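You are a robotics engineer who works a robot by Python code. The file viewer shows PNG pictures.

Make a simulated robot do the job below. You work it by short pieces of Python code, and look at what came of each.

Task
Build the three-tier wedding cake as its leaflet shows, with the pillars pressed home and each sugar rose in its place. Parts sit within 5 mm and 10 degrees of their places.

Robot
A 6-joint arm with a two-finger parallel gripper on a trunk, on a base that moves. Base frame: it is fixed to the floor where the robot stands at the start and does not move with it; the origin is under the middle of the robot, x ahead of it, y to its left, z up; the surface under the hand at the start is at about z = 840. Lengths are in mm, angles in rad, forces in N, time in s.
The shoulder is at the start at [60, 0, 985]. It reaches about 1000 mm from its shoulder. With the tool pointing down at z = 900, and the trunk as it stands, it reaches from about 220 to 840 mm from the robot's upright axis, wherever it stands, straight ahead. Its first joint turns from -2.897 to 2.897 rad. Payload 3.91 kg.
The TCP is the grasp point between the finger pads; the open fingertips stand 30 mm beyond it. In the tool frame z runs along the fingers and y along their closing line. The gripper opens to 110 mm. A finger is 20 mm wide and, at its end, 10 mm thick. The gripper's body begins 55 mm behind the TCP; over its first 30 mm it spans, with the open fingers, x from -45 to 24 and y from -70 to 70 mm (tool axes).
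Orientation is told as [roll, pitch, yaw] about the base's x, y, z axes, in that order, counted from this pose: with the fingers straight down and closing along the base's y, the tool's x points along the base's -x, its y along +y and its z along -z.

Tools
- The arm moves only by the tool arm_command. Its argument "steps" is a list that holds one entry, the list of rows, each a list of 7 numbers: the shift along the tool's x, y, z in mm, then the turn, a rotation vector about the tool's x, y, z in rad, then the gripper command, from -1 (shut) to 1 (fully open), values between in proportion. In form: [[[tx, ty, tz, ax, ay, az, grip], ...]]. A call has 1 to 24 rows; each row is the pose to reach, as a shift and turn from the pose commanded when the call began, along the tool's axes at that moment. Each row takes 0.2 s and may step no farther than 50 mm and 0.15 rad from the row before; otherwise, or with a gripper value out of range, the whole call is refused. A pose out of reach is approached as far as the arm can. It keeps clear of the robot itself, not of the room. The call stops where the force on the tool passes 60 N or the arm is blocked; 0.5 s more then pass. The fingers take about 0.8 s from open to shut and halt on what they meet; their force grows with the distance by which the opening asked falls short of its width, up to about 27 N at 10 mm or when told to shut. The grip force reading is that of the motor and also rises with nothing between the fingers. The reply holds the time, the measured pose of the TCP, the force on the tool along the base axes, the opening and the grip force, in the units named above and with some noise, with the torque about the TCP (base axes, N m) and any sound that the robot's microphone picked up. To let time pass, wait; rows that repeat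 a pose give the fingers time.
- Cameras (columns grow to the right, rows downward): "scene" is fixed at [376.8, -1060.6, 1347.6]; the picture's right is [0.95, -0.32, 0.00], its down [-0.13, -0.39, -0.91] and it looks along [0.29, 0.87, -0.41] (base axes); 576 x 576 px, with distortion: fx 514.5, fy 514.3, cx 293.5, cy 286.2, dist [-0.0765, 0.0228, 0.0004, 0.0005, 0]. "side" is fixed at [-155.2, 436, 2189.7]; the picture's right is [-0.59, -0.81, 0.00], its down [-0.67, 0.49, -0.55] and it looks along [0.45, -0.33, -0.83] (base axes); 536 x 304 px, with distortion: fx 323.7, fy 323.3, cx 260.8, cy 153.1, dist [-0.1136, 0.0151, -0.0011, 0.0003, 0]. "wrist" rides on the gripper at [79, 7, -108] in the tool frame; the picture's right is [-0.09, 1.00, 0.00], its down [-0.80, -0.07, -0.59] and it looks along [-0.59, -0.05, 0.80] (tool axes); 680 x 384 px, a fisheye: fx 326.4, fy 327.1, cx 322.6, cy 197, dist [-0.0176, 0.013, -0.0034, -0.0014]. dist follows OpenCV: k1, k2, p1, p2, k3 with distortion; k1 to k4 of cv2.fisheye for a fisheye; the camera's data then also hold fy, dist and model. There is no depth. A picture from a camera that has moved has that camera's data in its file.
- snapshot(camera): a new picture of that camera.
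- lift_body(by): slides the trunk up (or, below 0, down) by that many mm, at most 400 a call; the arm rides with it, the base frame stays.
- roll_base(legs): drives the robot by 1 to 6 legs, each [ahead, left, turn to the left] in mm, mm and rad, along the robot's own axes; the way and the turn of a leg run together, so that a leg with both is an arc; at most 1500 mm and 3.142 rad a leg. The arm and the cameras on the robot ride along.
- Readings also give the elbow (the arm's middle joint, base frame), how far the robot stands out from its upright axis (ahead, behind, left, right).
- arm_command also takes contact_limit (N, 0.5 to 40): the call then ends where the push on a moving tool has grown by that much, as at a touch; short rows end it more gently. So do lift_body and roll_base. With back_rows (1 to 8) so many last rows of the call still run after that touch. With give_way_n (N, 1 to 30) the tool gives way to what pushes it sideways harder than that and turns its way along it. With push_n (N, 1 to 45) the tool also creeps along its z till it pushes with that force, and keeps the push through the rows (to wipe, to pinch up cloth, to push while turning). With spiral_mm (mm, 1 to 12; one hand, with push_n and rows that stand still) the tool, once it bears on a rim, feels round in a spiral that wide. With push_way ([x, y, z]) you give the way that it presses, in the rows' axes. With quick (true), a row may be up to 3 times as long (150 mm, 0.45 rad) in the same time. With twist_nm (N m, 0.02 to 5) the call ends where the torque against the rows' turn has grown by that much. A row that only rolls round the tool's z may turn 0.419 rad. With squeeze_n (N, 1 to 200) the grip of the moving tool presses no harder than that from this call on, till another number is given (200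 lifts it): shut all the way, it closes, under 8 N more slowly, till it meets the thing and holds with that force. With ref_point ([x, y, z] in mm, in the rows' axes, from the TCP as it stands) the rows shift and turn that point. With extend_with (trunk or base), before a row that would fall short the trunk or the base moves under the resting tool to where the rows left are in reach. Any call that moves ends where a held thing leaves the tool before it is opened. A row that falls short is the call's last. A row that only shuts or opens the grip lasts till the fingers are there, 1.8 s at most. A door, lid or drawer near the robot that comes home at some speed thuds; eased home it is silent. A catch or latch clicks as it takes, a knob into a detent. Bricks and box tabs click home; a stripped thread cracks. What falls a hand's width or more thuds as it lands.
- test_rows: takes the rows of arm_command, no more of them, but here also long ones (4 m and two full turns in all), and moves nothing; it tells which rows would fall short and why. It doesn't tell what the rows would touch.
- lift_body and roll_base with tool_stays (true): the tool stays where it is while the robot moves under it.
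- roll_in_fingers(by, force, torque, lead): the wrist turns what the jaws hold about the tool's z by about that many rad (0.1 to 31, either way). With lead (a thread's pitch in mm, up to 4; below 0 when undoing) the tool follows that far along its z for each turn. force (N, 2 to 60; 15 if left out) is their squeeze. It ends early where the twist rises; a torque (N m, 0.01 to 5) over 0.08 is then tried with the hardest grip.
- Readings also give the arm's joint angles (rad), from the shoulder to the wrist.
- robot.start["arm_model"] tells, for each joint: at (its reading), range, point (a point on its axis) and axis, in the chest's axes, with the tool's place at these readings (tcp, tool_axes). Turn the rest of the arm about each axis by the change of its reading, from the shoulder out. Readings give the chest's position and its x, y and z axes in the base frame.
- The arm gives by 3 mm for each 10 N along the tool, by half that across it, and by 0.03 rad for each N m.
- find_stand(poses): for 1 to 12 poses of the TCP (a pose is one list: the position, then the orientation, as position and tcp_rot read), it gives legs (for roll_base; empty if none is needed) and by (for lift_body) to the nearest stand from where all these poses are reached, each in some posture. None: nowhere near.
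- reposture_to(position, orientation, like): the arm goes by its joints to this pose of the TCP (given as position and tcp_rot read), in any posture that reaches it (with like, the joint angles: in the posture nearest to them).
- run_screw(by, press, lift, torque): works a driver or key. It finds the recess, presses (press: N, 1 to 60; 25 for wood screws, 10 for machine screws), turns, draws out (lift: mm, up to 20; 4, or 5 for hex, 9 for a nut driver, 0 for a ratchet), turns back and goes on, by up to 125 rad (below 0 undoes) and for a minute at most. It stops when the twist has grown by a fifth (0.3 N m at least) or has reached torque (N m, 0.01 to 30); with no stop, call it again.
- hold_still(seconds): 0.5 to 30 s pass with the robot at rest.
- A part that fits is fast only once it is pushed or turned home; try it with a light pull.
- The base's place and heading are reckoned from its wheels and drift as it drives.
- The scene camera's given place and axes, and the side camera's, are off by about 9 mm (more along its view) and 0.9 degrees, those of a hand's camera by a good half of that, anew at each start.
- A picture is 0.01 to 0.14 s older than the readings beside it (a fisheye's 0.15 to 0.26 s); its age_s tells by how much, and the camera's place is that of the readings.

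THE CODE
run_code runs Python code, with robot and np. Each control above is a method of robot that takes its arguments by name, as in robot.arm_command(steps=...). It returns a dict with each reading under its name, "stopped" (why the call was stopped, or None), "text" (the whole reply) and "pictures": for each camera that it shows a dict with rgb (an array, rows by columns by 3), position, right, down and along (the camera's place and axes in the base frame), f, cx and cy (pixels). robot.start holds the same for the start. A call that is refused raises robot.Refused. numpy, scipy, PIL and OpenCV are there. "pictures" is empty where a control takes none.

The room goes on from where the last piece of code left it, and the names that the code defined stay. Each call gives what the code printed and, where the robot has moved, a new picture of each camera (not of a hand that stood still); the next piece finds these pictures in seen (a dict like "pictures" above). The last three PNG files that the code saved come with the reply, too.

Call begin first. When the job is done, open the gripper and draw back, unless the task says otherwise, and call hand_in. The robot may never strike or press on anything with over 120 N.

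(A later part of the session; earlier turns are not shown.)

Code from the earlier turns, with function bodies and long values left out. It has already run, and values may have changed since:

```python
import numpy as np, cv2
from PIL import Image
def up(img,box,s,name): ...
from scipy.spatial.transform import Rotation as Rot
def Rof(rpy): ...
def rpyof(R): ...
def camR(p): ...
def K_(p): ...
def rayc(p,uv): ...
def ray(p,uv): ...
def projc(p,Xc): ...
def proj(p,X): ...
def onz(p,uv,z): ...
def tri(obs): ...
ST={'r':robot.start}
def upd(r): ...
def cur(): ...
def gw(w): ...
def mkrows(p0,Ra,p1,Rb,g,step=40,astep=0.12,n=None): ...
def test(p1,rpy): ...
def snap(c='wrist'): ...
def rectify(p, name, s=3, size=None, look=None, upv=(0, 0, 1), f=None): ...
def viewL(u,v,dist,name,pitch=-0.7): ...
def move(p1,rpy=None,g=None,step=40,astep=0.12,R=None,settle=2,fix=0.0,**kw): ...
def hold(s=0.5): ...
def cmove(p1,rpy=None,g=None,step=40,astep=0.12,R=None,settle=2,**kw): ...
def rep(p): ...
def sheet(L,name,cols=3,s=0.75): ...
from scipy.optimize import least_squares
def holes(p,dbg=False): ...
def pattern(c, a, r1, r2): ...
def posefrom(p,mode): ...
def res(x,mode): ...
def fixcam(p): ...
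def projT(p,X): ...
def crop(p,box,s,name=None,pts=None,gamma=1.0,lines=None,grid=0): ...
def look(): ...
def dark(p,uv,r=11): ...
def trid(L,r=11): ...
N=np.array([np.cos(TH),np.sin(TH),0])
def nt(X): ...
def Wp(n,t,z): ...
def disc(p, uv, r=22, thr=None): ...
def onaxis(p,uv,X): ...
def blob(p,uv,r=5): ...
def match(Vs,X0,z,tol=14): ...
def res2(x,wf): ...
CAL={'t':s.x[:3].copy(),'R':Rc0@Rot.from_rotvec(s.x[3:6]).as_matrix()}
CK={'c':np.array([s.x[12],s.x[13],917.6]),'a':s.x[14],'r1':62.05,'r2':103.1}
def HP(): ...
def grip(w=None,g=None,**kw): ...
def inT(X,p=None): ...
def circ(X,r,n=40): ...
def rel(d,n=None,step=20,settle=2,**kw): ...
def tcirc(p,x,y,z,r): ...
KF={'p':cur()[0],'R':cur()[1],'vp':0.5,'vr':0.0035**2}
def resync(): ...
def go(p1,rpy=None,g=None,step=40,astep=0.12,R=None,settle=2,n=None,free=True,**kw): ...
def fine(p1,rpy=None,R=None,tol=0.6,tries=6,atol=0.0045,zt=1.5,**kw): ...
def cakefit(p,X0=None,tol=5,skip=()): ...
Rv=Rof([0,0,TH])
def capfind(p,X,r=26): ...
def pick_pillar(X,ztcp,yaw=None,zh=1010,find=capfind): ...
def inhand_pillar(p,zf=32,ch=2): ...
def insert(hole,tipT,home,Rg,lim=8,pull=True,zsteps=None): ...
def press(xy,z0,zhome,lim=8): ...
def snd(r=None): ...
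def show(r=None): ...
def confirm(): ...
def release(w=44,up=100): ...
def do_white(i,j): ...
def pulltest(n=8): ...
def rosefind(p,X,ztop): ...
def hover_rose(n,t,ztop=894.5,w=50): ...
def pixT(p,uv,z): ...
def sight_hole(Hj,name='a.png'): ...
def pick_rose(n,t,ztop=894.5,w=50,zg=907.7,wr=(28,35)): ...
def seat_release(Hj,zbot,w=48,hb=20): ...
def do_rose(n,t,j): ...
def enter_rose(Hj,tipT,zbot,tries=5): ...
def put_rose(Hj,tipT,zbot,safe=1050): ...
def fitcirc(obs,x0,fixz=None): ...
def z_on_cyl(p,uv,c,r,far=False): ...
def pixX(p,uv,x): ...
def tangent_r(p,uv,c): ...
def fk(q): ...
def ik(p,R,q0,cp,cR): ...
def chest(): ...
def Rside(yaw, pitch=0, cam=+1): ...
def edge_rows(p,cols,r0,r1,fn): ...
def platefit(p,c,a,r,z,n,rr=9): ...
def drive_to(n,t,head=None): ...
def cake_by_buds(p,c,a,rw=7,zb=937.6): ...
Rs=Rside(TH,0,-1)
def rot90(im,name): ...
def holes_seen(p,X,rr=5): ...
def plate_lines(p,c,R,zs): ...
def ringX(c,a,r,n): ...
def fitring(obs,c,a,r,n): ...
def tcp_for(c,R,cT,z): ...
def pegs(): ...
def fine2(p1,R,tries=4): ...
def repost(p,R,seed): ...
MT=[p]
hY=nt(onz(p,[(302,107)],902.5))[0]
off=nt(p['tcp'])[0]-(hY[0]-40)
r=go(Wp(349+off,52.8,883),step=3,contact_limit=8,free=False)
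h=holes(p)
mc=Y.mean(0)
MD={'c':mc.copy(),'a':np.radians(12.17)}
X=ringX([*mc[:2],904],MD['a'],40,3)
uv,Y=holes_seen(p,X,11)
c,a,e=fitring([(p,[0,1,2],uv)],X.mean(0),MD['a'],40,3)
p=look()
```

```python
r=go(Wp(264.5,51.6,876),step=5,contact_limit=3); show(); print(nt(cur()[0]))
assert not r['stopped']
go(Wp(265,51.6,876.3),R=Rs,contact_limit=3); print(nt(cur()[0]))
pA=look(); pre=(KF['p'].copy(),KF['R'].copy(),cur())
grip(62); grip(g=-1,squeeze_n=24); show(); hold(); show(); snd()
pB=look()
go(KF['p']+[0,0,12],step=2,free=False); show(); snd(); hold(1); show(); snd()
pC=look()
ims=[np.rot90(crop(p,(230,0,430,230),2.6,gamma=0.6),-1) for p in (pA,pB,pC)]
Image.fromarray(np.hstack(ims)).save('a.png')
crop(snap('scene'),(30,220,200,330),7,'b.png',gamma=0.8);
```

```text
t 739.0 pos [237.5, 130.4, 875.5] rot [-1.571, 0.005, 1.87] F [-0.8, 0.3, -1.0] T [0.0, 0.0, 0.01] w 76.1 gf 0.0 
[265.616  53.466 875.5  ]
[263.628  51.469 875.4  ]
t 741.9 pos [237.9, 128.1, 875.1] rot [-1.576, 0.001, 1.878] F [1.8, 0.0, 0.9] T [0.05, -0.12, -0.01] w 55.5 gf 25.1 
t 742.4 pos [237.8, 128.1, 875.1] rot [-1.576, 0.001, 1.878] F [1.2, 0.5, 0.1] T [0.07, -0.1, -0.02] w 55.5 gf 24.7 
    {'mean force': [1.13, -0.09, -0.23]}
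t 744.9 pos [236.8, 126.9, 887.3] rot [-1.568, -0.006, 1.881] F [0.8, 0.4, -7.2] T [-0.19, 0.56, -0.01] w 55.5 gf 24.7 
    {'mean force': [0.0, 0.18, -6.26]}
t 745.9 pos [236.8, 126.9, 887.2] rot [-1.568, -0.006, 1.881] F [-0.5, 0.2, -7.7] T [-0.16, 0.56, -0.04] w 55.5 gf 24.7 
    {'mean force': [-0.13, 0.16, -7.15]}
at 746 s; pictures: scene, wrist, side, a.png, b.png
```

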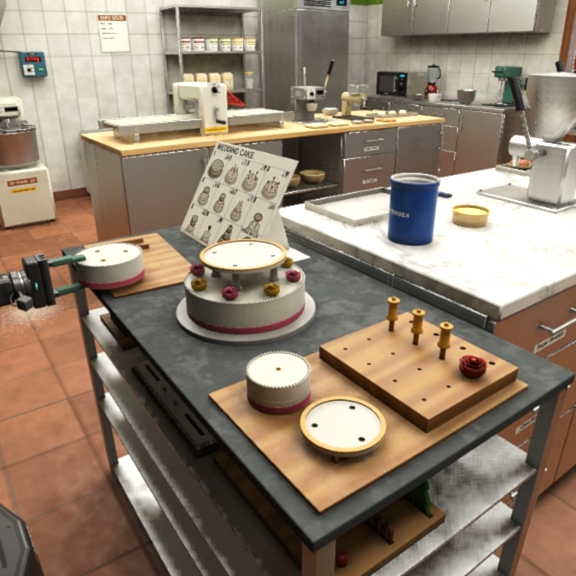

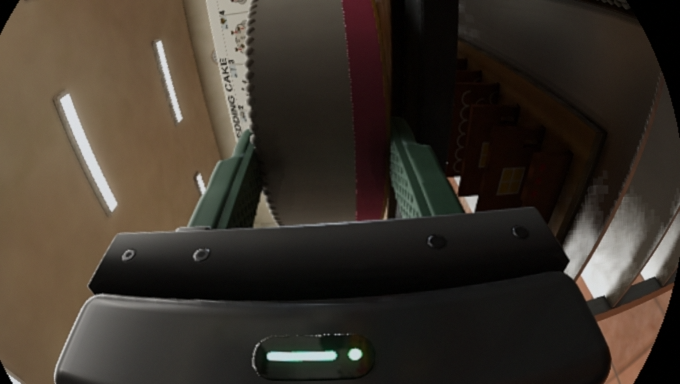

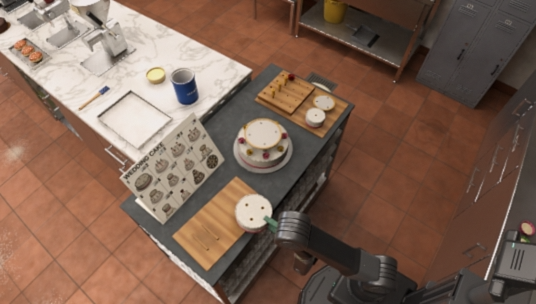

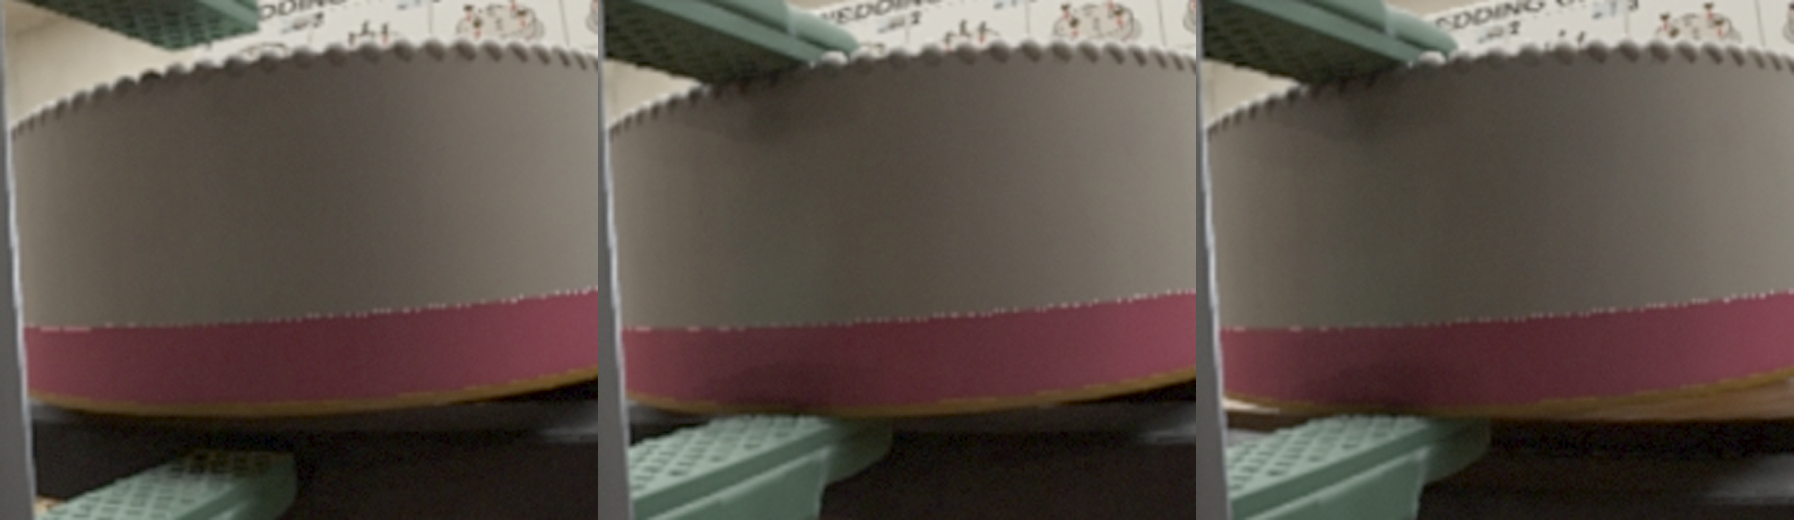

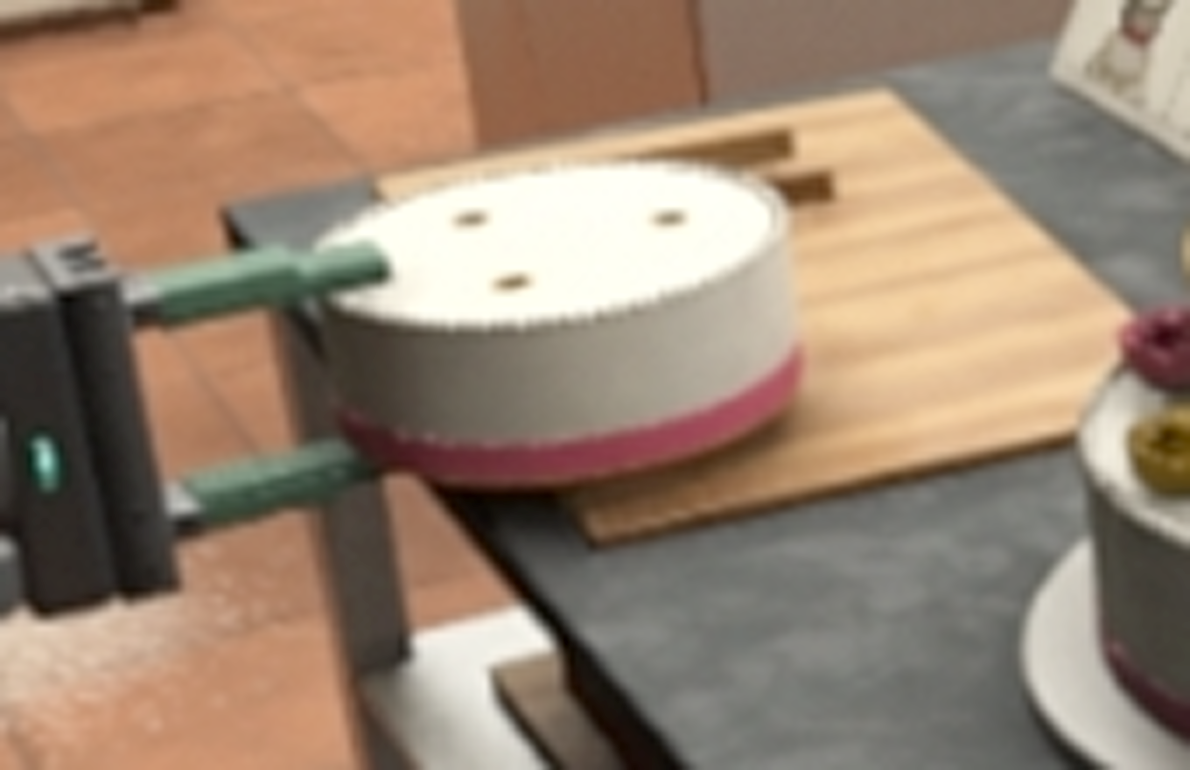

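```python
tg=0.5*pB['tcp']+0.5*pre[0]; Rg=Rot.from_matrix([pB['R'],pre[1]]).mean().as_matrix()
cT=(Wp(349.6,51.5,847)-tg)@Rg; yawg=np.arctan2(Rg[1,2],Rg[0,2]); arel=np.radians(12.1)-yawg; print(cT,np.degrees(yawg))
r=go(KF['p']+[0,0,60],step=6,free=False,squeeze_n=200); show()
resync()
go(Wp(320,40,1065),step=10); show(); pD=look()
yp=CK['a']-np.pi/4-arel; print(np.degrees(yp)); Rp=Rside(yp,0,-1)
go(Wp(400,-130,1065),R=Rp,step=12,astep=0.02); show()
go(tcp_for(CK['c'],Rp,cT,1060),R=Rp,step=10,astep=0.02); show(); print(ST['r']['joint angles'])
p=look(); pE=p
print([np.abs(q['rgb'][20:200,330:380].astype(float)-pC['rgb'][20:200,330:380]).mean() for q in (pD,pE)])
rot90(crop(p,(230,0,560,230),4,gamma=0.8,lines=plate_lines(p,CK['c'],88.5,[971])+plate_lines(p,CK['c'],81,[971])+[projT(p,[cT+[77.8*np.cos(a),0,77.8*np.sin(a)] for a in np.linspace(0,6.29,100)])]),'a.png')
```

```text
[ 0.075 28.799 84.645] 17.5333700346823
t 748.9 pos [237.4, 129.1, 946.8] rot [-1.568, -0.006, 1.881] F [0.1, -0.2, -6.8] T [-0.17, 0.56, 0.02] w 55.5 gf 24.4 
t 752.9 pos [292.5, 132.3, 1067.6] rot [-1.569, -0.006, 1.88] F [0.1, -0.8, -7.0] T [-0.16, 0.56, -0.01] w 55.5 gf 24.7 
22.026866422535072
t 758.0 pos [419.5, -4.4, 1066.6] rot [-1.57, 0.004, 1.951] F [0.6, -0.4, -6.5] T [-0.19, 0.53, -0.02] w 55.5 gf 25.1 
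t 761.7 pos [513.2, -127.0, 1058.3] rot [-1.576, 0.001, 1.953] F [0.1, -0.5, -6.4] T [-0.23, 0.52, -0.03] w 55.5 gf 24.6 
[0.51, 0.813, 0.0, 1.539, -0.737, -0.939, -1.077]
[np.float64(1.2161111111111111), np.float64(7.335518518518518)]
at 762 s; pictures: scene, wrist, side, a.png
```

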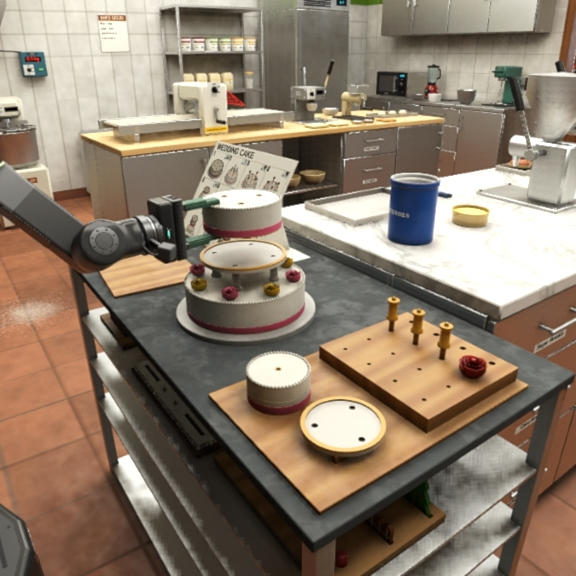

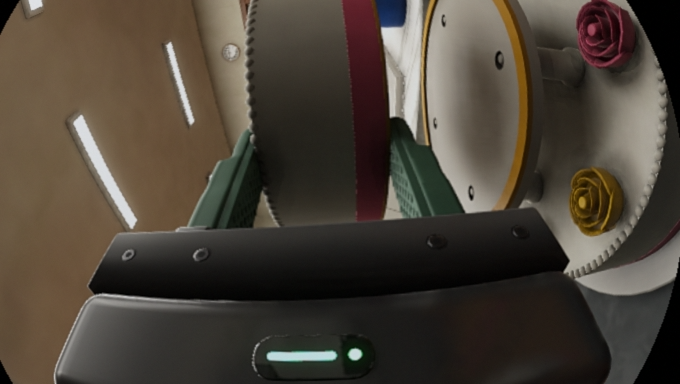

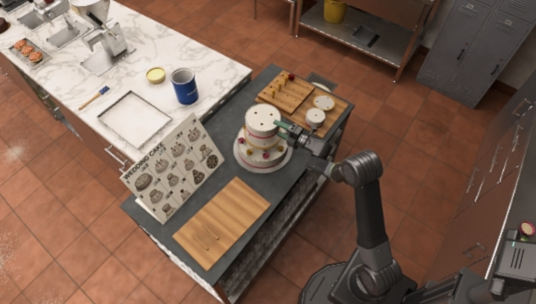

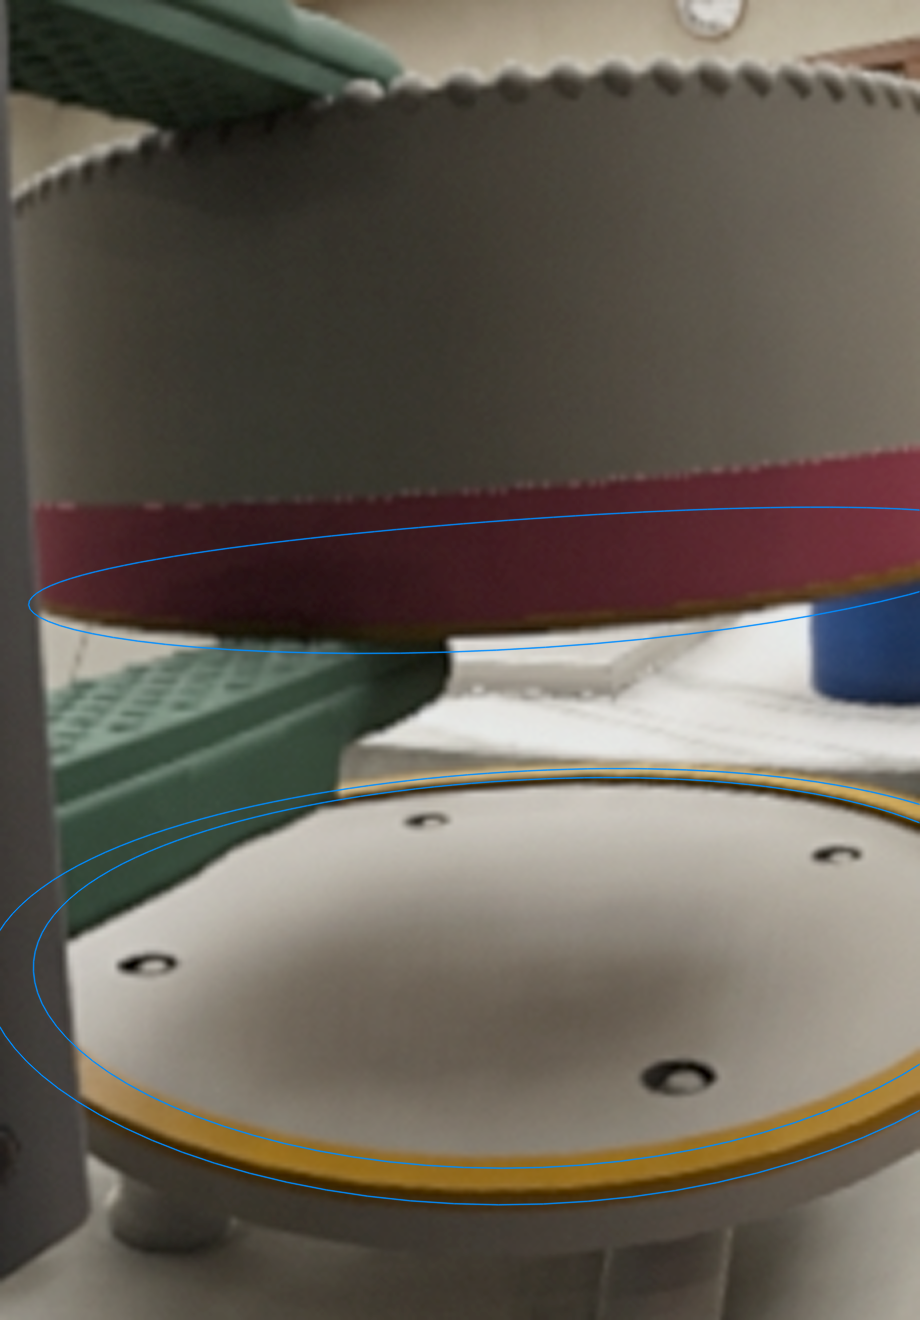

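```python
def unrot(pts,box,s):
    pts=np.asarray(pts,float); Hh=(box[3]-box[1])*s
    return np.c_[box[0]+(pts[:,1]+0.5)/s-0.5, box[1]+(Hh-1-pts[:,0]+0.5)/s-0.5]
box=(230,0,560,230)
uv=unrot([(427,821),(147,965),(678,1077),(836,855)],box,4)
c,a,e=fitring([(p,[0,1,2,3],uv)],CK['c']+[0,0,51],CK['a'],62.1,4); print(nt(c),np.degrees(a),e, 'cake',nt(CK['c']))
print('rim',np.linalg.norm(onz(p,unrot([(500,1189),(490,1156),(620,777),(600,766)],box,4),c[2]+2.3)[:,:2]-c[:2],axis=1))
# tier's bottom edge in the tool frame
d=rayc(p,unrot([(40,611),(120,626),(200,635),(480,634),(600,626),(750,609),(900,585)],box,4))@CAL['R'].T
for yb in (27.5,28,28.5):
    Q=CAL['t']+d*((yb-CAL['t'][1])/d[:,1])[:,None]; print(yb,np.linalg.norm(Q[:,[0,2]]-cT[[0,2]],axis=1))
print('side tangent',[ (lambda dd:(lambda n:(cT[[0,2]]-CAL['t'][[0,2]])@n)(np.array([-dd[2],dd[0]])/np.hypot(dd[0],dd[2])))((rayc(p,u)@CAL['R'].T)[0]) for u in unrot([(33,520),(38,600)],box,4)])
PC=c.copy(); print('KF vs measured',KF['p']-cur()[0])
cp,cR=chest(); q=np.array(ST['r']['joint angles'])
dv=np.array([np.cos(yp),np.sin(yp),0])
for al in (0.16,0.3,0.45,0.6,0.7,0.785):
    R=Rside(yp,al,-1); E=PC-78*dv+[0,0,25]; t=E-R@np.array([0,55,7]); q,e=ik(t,R,q,cp,cR); print(al,nt(t),q,round(e,2))
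```

```text
[ 536.601 -265.808  968.874] 61.56539932335753 [-0.2  0.2 -0.2 -0.2  0.4 -0.  -0.   0. ] cake [ 536.357 -267.129  917.6  ]
rim [86.459 79.485 80.032 89.183]
27.5 [78.499 77.098 77.455 75.625 75.564 75.767 78.058]
28 [77.644 75.251 75.12  72.695 72.645 73.071 75.941]
28.5 [76.976 73.519 72.851 69.767 69.728 70.405 73.911]
side tangent [np.float64(-76.19577081662752), np.float64(-76.30306538249751)]
KF vs measured [0.098 0.179 0.094]
0.16 [ 460.702 -271.966 1049.287] [ 0.506  0.791  0.     1.51  -0.886 -0.761 -0.949] 0.0
0.3 [ 468.392 -271.342 1048.486] [ 0.513  0.773  0.     1.469 -1.098 -0.627 -0.755] 0.0
0.45 [ 476.419 -270.691 1046.444] [ 0.531  0.768  0.     1.406 -1.442 -0.536 -0.438] 0.0
0.6 [ 484.052 -270.072 1043.22 ] [ 0.559  0.779  0.     1.303 -1.897 -0.535 -0.012] 0.0
0.7 [ 488.836 -269.683 1040.45 ] [ 0.571  0.794  0.     1.209 -2.192 -0.593  0.267] 0.0
0.785 [ 492.669 -269.372 1037.728] [ 0.572  0.812  0.     1.121 -2.398 -0.672  0.464] 0.0
at 762 s; pictures: none, as the robot has not moved
```

```python
dt=rayc(p,unrot([(33,520),(38,600)],box,4))@CAL['R'].T
def f(x):
    Q=CAL['t']+d*((x[2]-CAL['t'][1])/d[:,1])[:,None]
    r1=(np.linalg.norm(Q[:,[0,2]]-x[:2],axis=1)-77.5)*0.3
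    r2=[abs((x[:2]-CAL['t'][[0,2]])@np.array([-dd[2],dd[0]])/np.hypot(dd[0],dd[2]))-77.7 for dd in dt]
    return np.r_[r1,r2,(x[:2]-cT[[0,2]])*0.7]
s=least_squares(f,[0,84.6,27.5]); print(s.x,s.fun)
cT=np.array([s.x[0],27.6,s.x[1]])
FTl=cT+[0,0,77.5]; th0=0.155; R9=Rside(yp,th0,-1)
def pose_far(h): return PC+77.7*dv+[0,0,h]-R9@FTl
go(pose_far(25),R=R9,step=6,astep=0.02); 
print(fine2(pose_far(7),R9,2)); show()
p=look(); rot90(crop(p,(330,0,480,230),5,gamma=0.6),'a.png')
r=go(pose_far(-4),step=1,contact_limit=2.5,free=False); show(); hold(); show(); snd()
t,R=cur(); print('far edge',nt(t+R@FTl)-nt(PC),(t+R@FTl-PC)@dv)
p=look(); rot90(crop(p,(330,0,480,230),5,gamma=0.6),'b.png')
crop(snap('scene'),(150,190,320,300),7,'c.png',gamma=0.9);
```

```text
[ 0.834 85.384 27.407] [ 0.664  0.267  0.368 -0.249 -0.315 -0.332  0.245 -0.446 -0.338  0.531  0.517]
(array([ 0.204, -0.253,  1.011]), array([ 0.   , -0.003,  0.001]))
t 766.6 pos [518.2, -122.4, 1029.3] rot [-1.419, 0.001, 1.956] F [-0.2, -0.1, -7.2] T [-0.25, 0.5, -0.01] w 55.5 gf 25.1 
STOPPED stopped in row 9: the force on the tool changed by as much as was asked; the commanded pose now lies on the row's line, as far along as the tool got
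t 769.5 pos [518.4, -122.7, 1020.8] rot [-1.427, -0.001, 1.957] F [0.2, 0.1, -4.3] T [-0.09, 0.22, -0.04] w 55.5 gf 24.5 STOP
t 770.0 pos [518.6, -122.8, 1020.7] rot [-1.429, 0.002, 1.958] F [-1.3, 0.3, -4.1] T [-0.05, 0.16, 0.08] w 55.5 gf 24.5 
    {'mean force': [0.01, -0.17, -4.62]}
far edge [78.478  5.868  1.485] 78.69570298503997
at 770 s; pictures: scene, wrist, side, a.png, b.png, c.png
```

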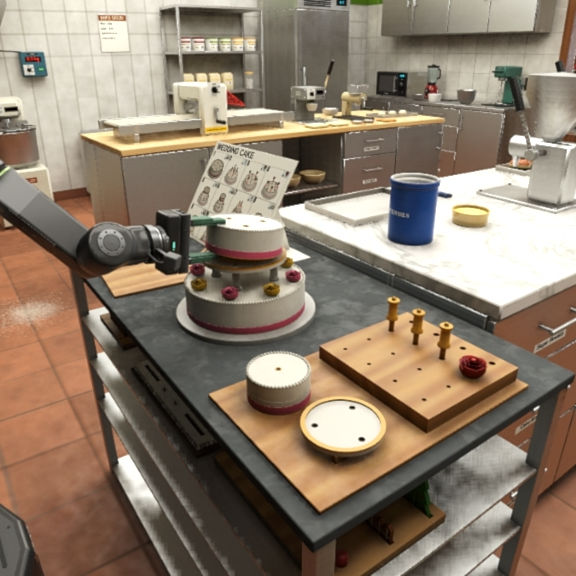

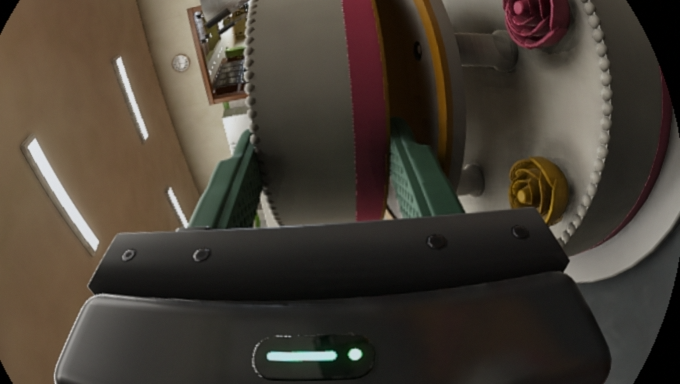

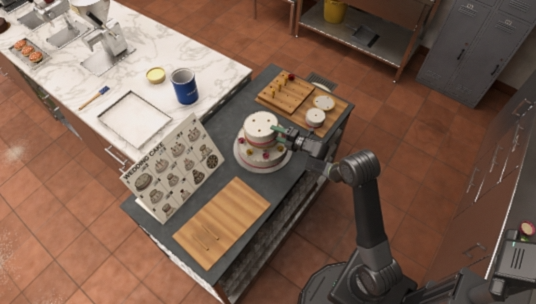

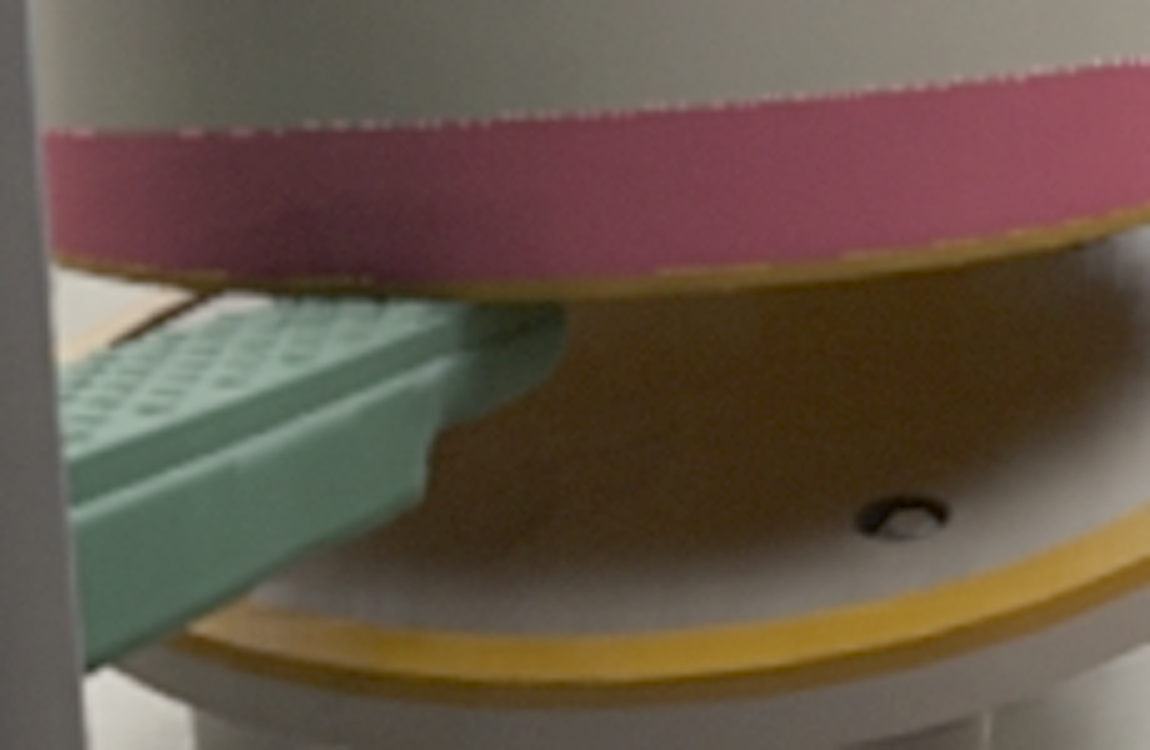

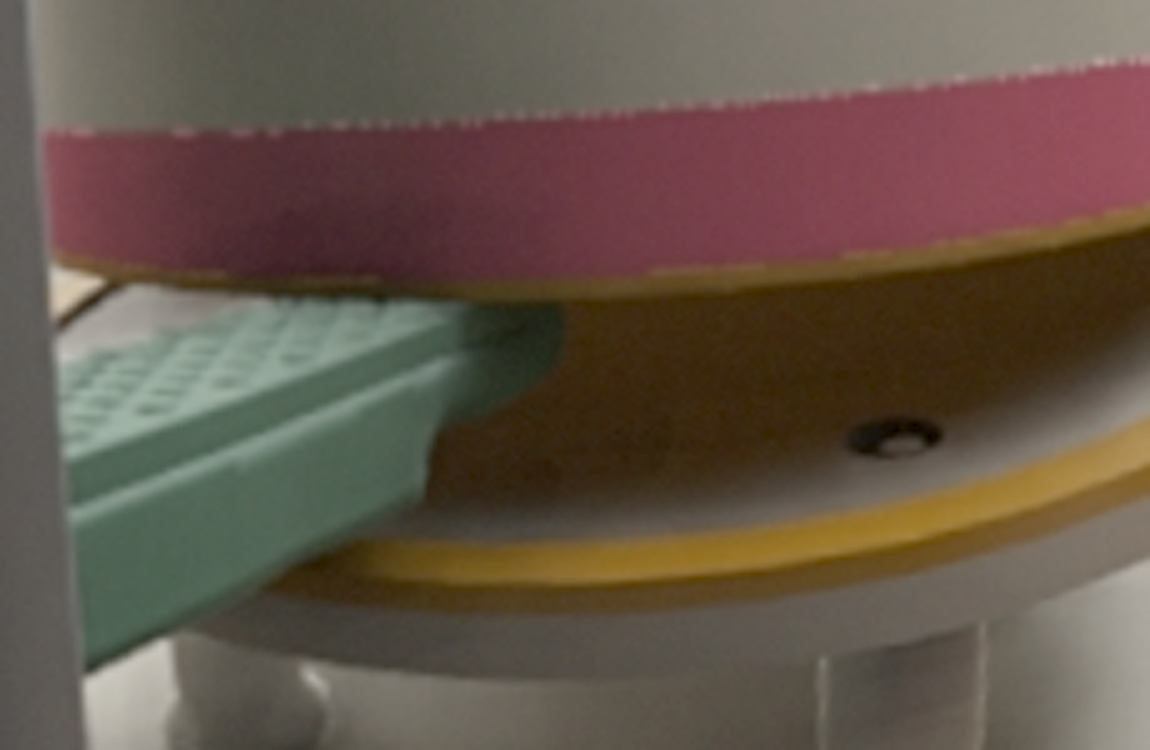

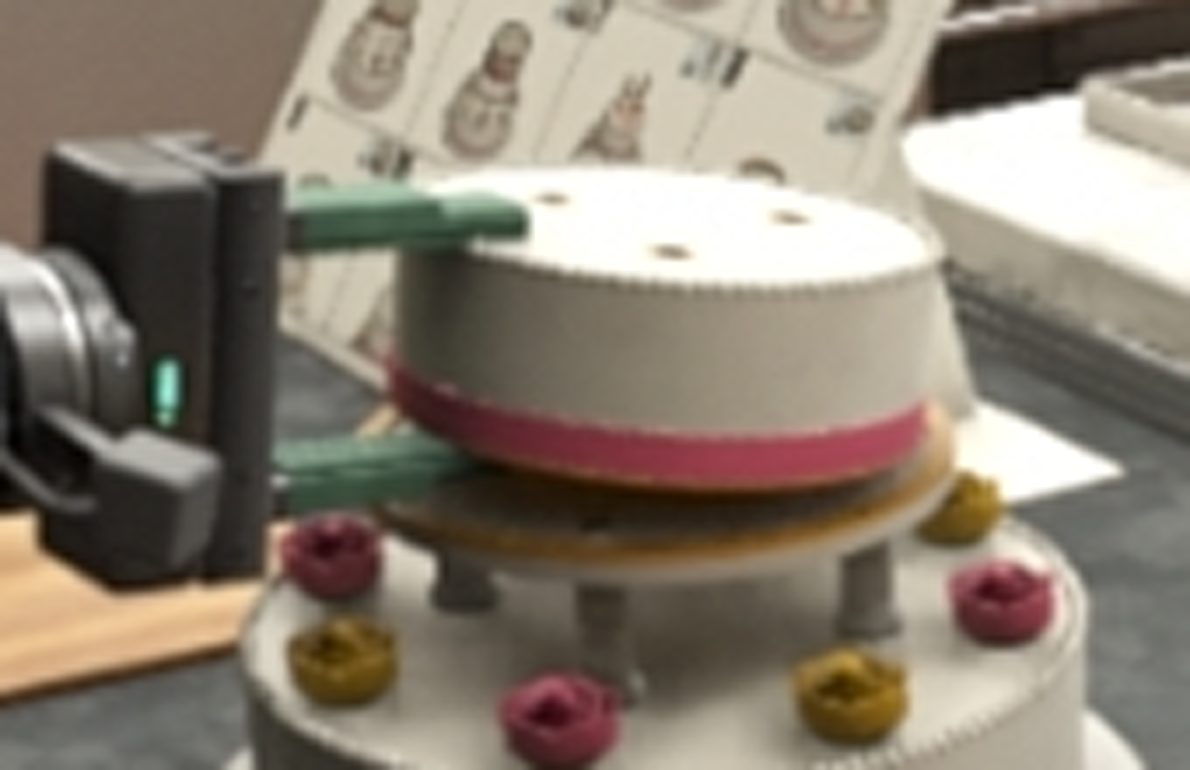

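```python
def plate_overlay(p,name,box=(330,0,560,230),s=5,gamma=0.6):
    rot90(crop(p,box,s,gamma=gamma,lines=plate_lines(p,PC,87.5,[PC[2]+2.3,PC[2]-6.3]),pts=proj(p,ringX(PC,CK['a'],62.1,4))),name)
plate_overlay(p,'a.png')
grip(60); show(); hold(); show(); snd()
p=look(); plate_overlay(p,'b.png')
crop(snap('scene'),(150,190,320,300),7,'c.png',gamma=0.9);
```

```text
t 771.2 pos [518.8, -123.0, 1020.3] rot [-1.414, 0.002, 1.961] F [-0.3, 0.0, -3.3] T [0.03, 0.0, -0.02] w 60.2 gf 1.7 
t 771.8 pos [518.7, -122.9, 1020.5] rot [-1.414, 0.002, 1.961] F [1.0, -0.1, -3.1] T [0.02, -0.02, 0.01] w 60.2 gf 1.3 
    {'mean force': [0.39, 0.15, -3.23]}
at 772 s; pictures: scene, wrist, side, a.png, b.png, c.png
```

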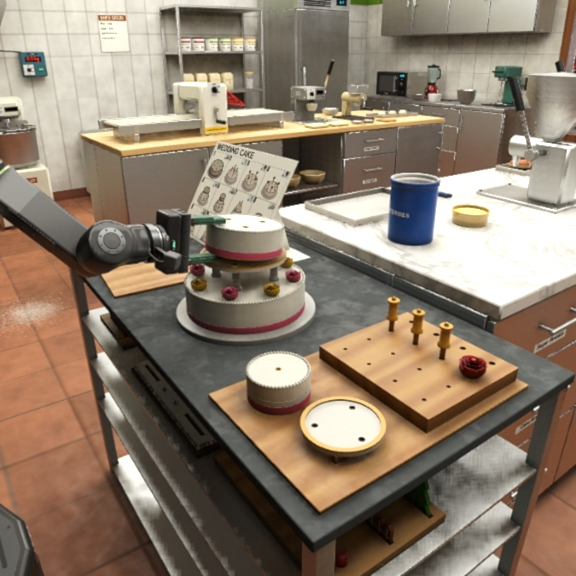

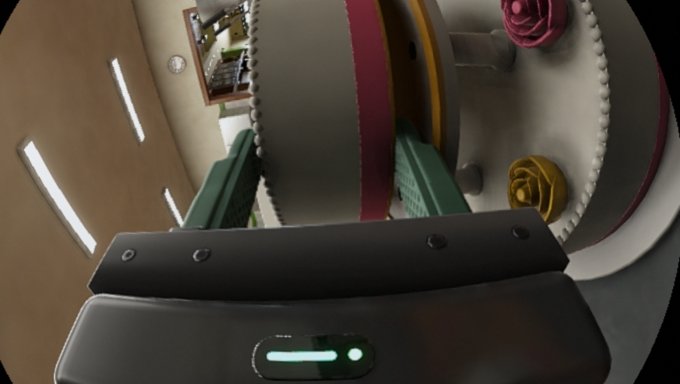

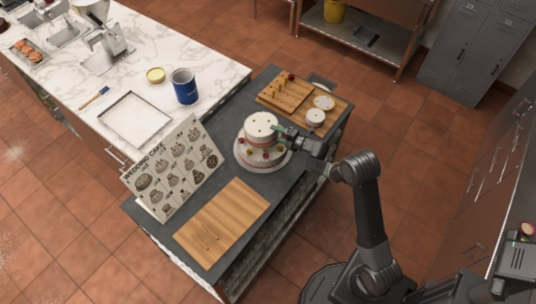

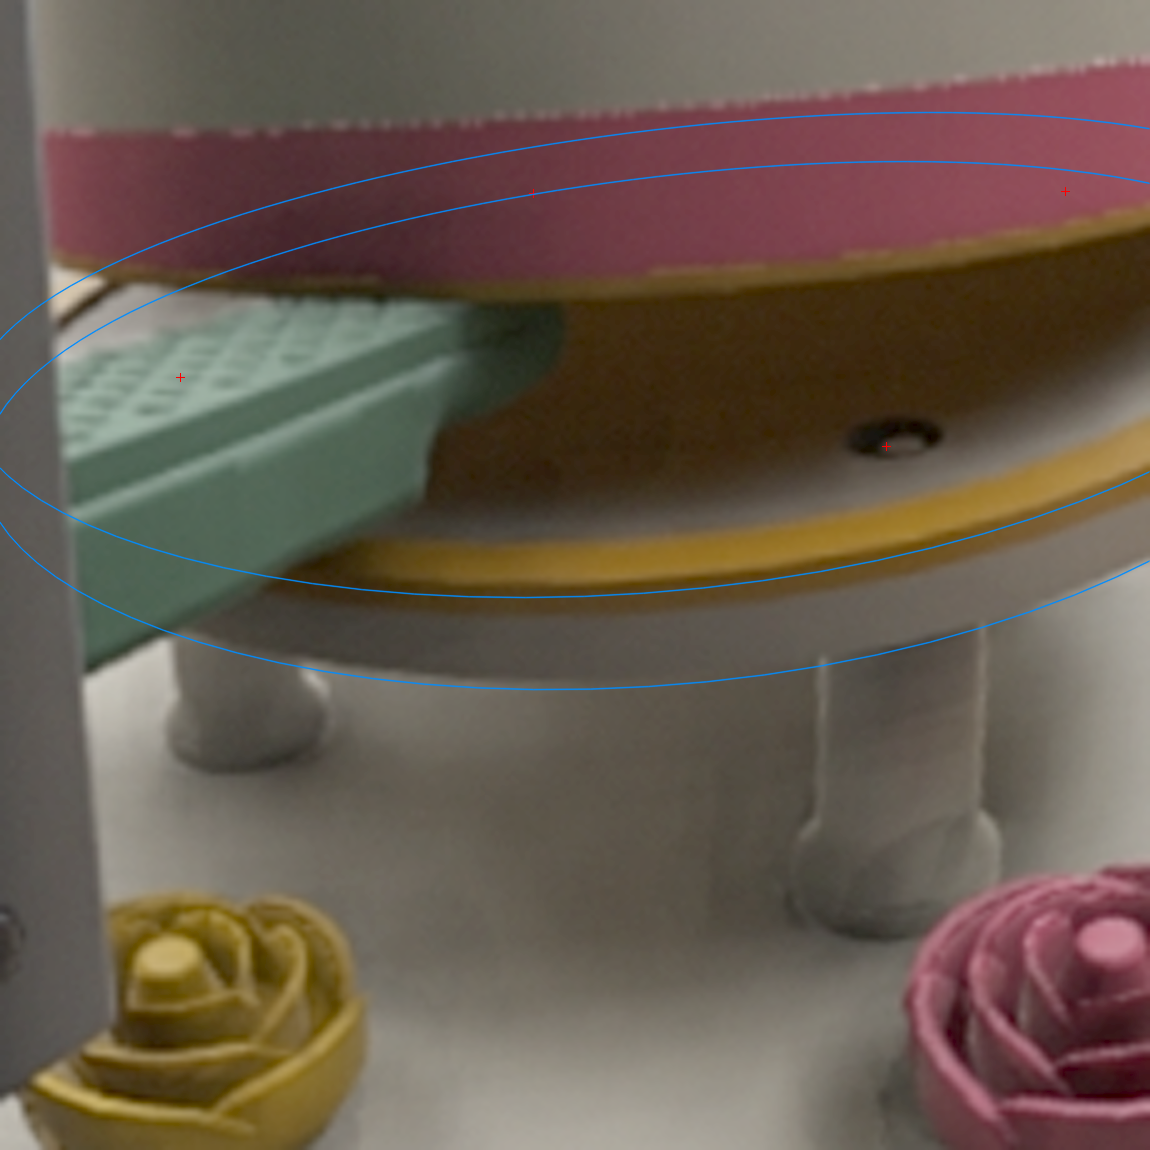

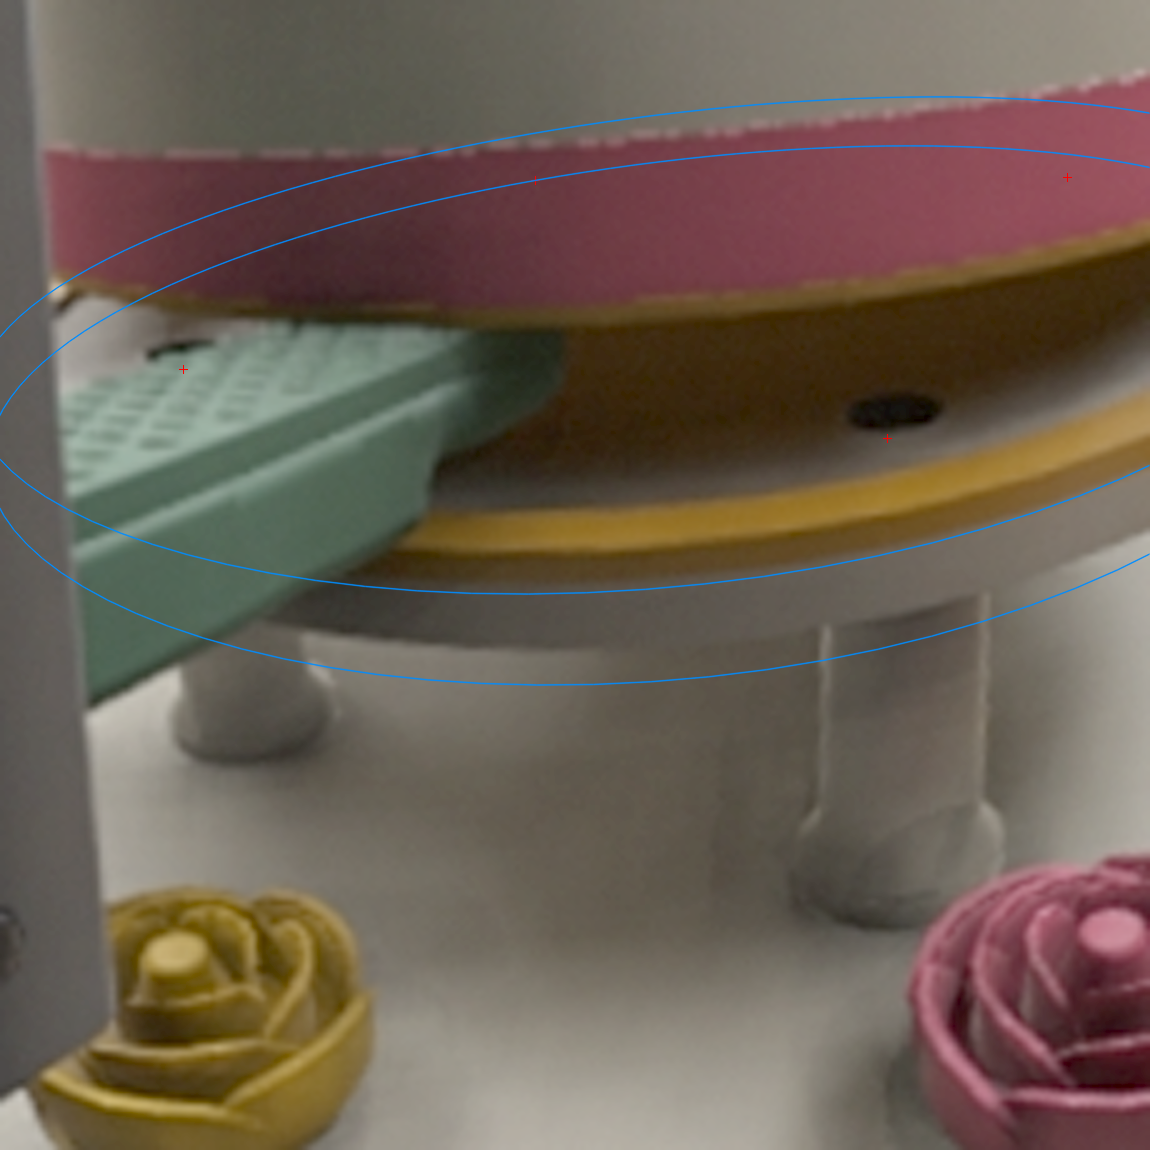

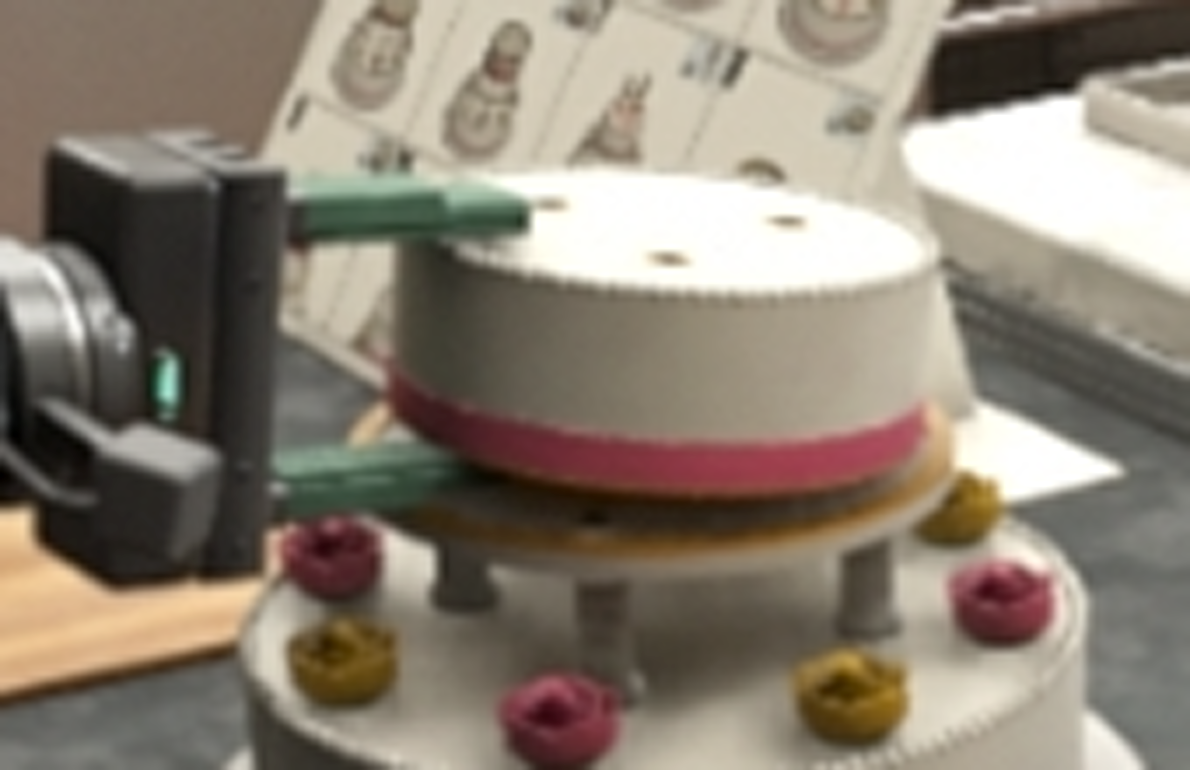

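```python
resync()
t,R=cur(); E0=t+R@np.array([0,30.1,7.9]); yp2=np.arctan2(R[1,2],R[0,2]); al0=-np.arcsin(R[2,2])
print('E',nt(E0)-nt(PC),np.degrees(al0),np.degrees(yp2))
def pose_E(E,al,w,zE=7.9):
    R=Rside(yp2,al,-1); return E-R@np.array([0,w/2,zE]),R
def stepE(h,al,w,zE=7.9,**kw):
    E=np.array([E0[0],E0[1],PC[2]+h]); t,R=pose_E(E,al,w,zE)
    r=go(t,R=R,g=gw(w),step=3,astep=0.03,settle=3,**kw)
    tm,Rm=cur(); Em=tm+Rm@np.array([0,r['gripper_width']/2,zE])
    print(round(np.degrees(al)),w,'E err',(Em-E).round(1),'F',r.get('mean force'),'w',r['gripper_width'],r.get('heard',''))
    return r
h0=E0[2]-PC[2]
for w,al in [(64,al0),(68,al0),(72,0.2),(76,0.26)]:
    h=min(h0,max(22*np.sin(al)+10*np.cos(al)+3.7,15*np.cos(al)-4*np.sin(al)+5.3))
    stepE(h,al,w)
p=look(); plate_overlay(p,'b.png')
crop(snap('scene'),(150,180,320,300),7,'c.png',gamma=0.9);
```

```text
E [-75.235  -6.278  20.661] 8.983749652265518 22.33890739525561
9 64 E err [ 0.1  0.3 -1.7] F [-0.88, -0.11, -3.04] w 65.2 
9 68 E err [ 0.9 -0.6 -0.7] F [0.21, 0.02, -2.83] w 68.4 
11 72 E err [ 1.5 -0.6  1.3] F [0.97, -0.22, -3.38] w 72.0 
15 76 E err [-0.  -1.1  0.7] F [-0.6, -0.02, -3.48] w 76.9
at 777 s; pictures: scene, wrist, side, b.png, c.png
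```

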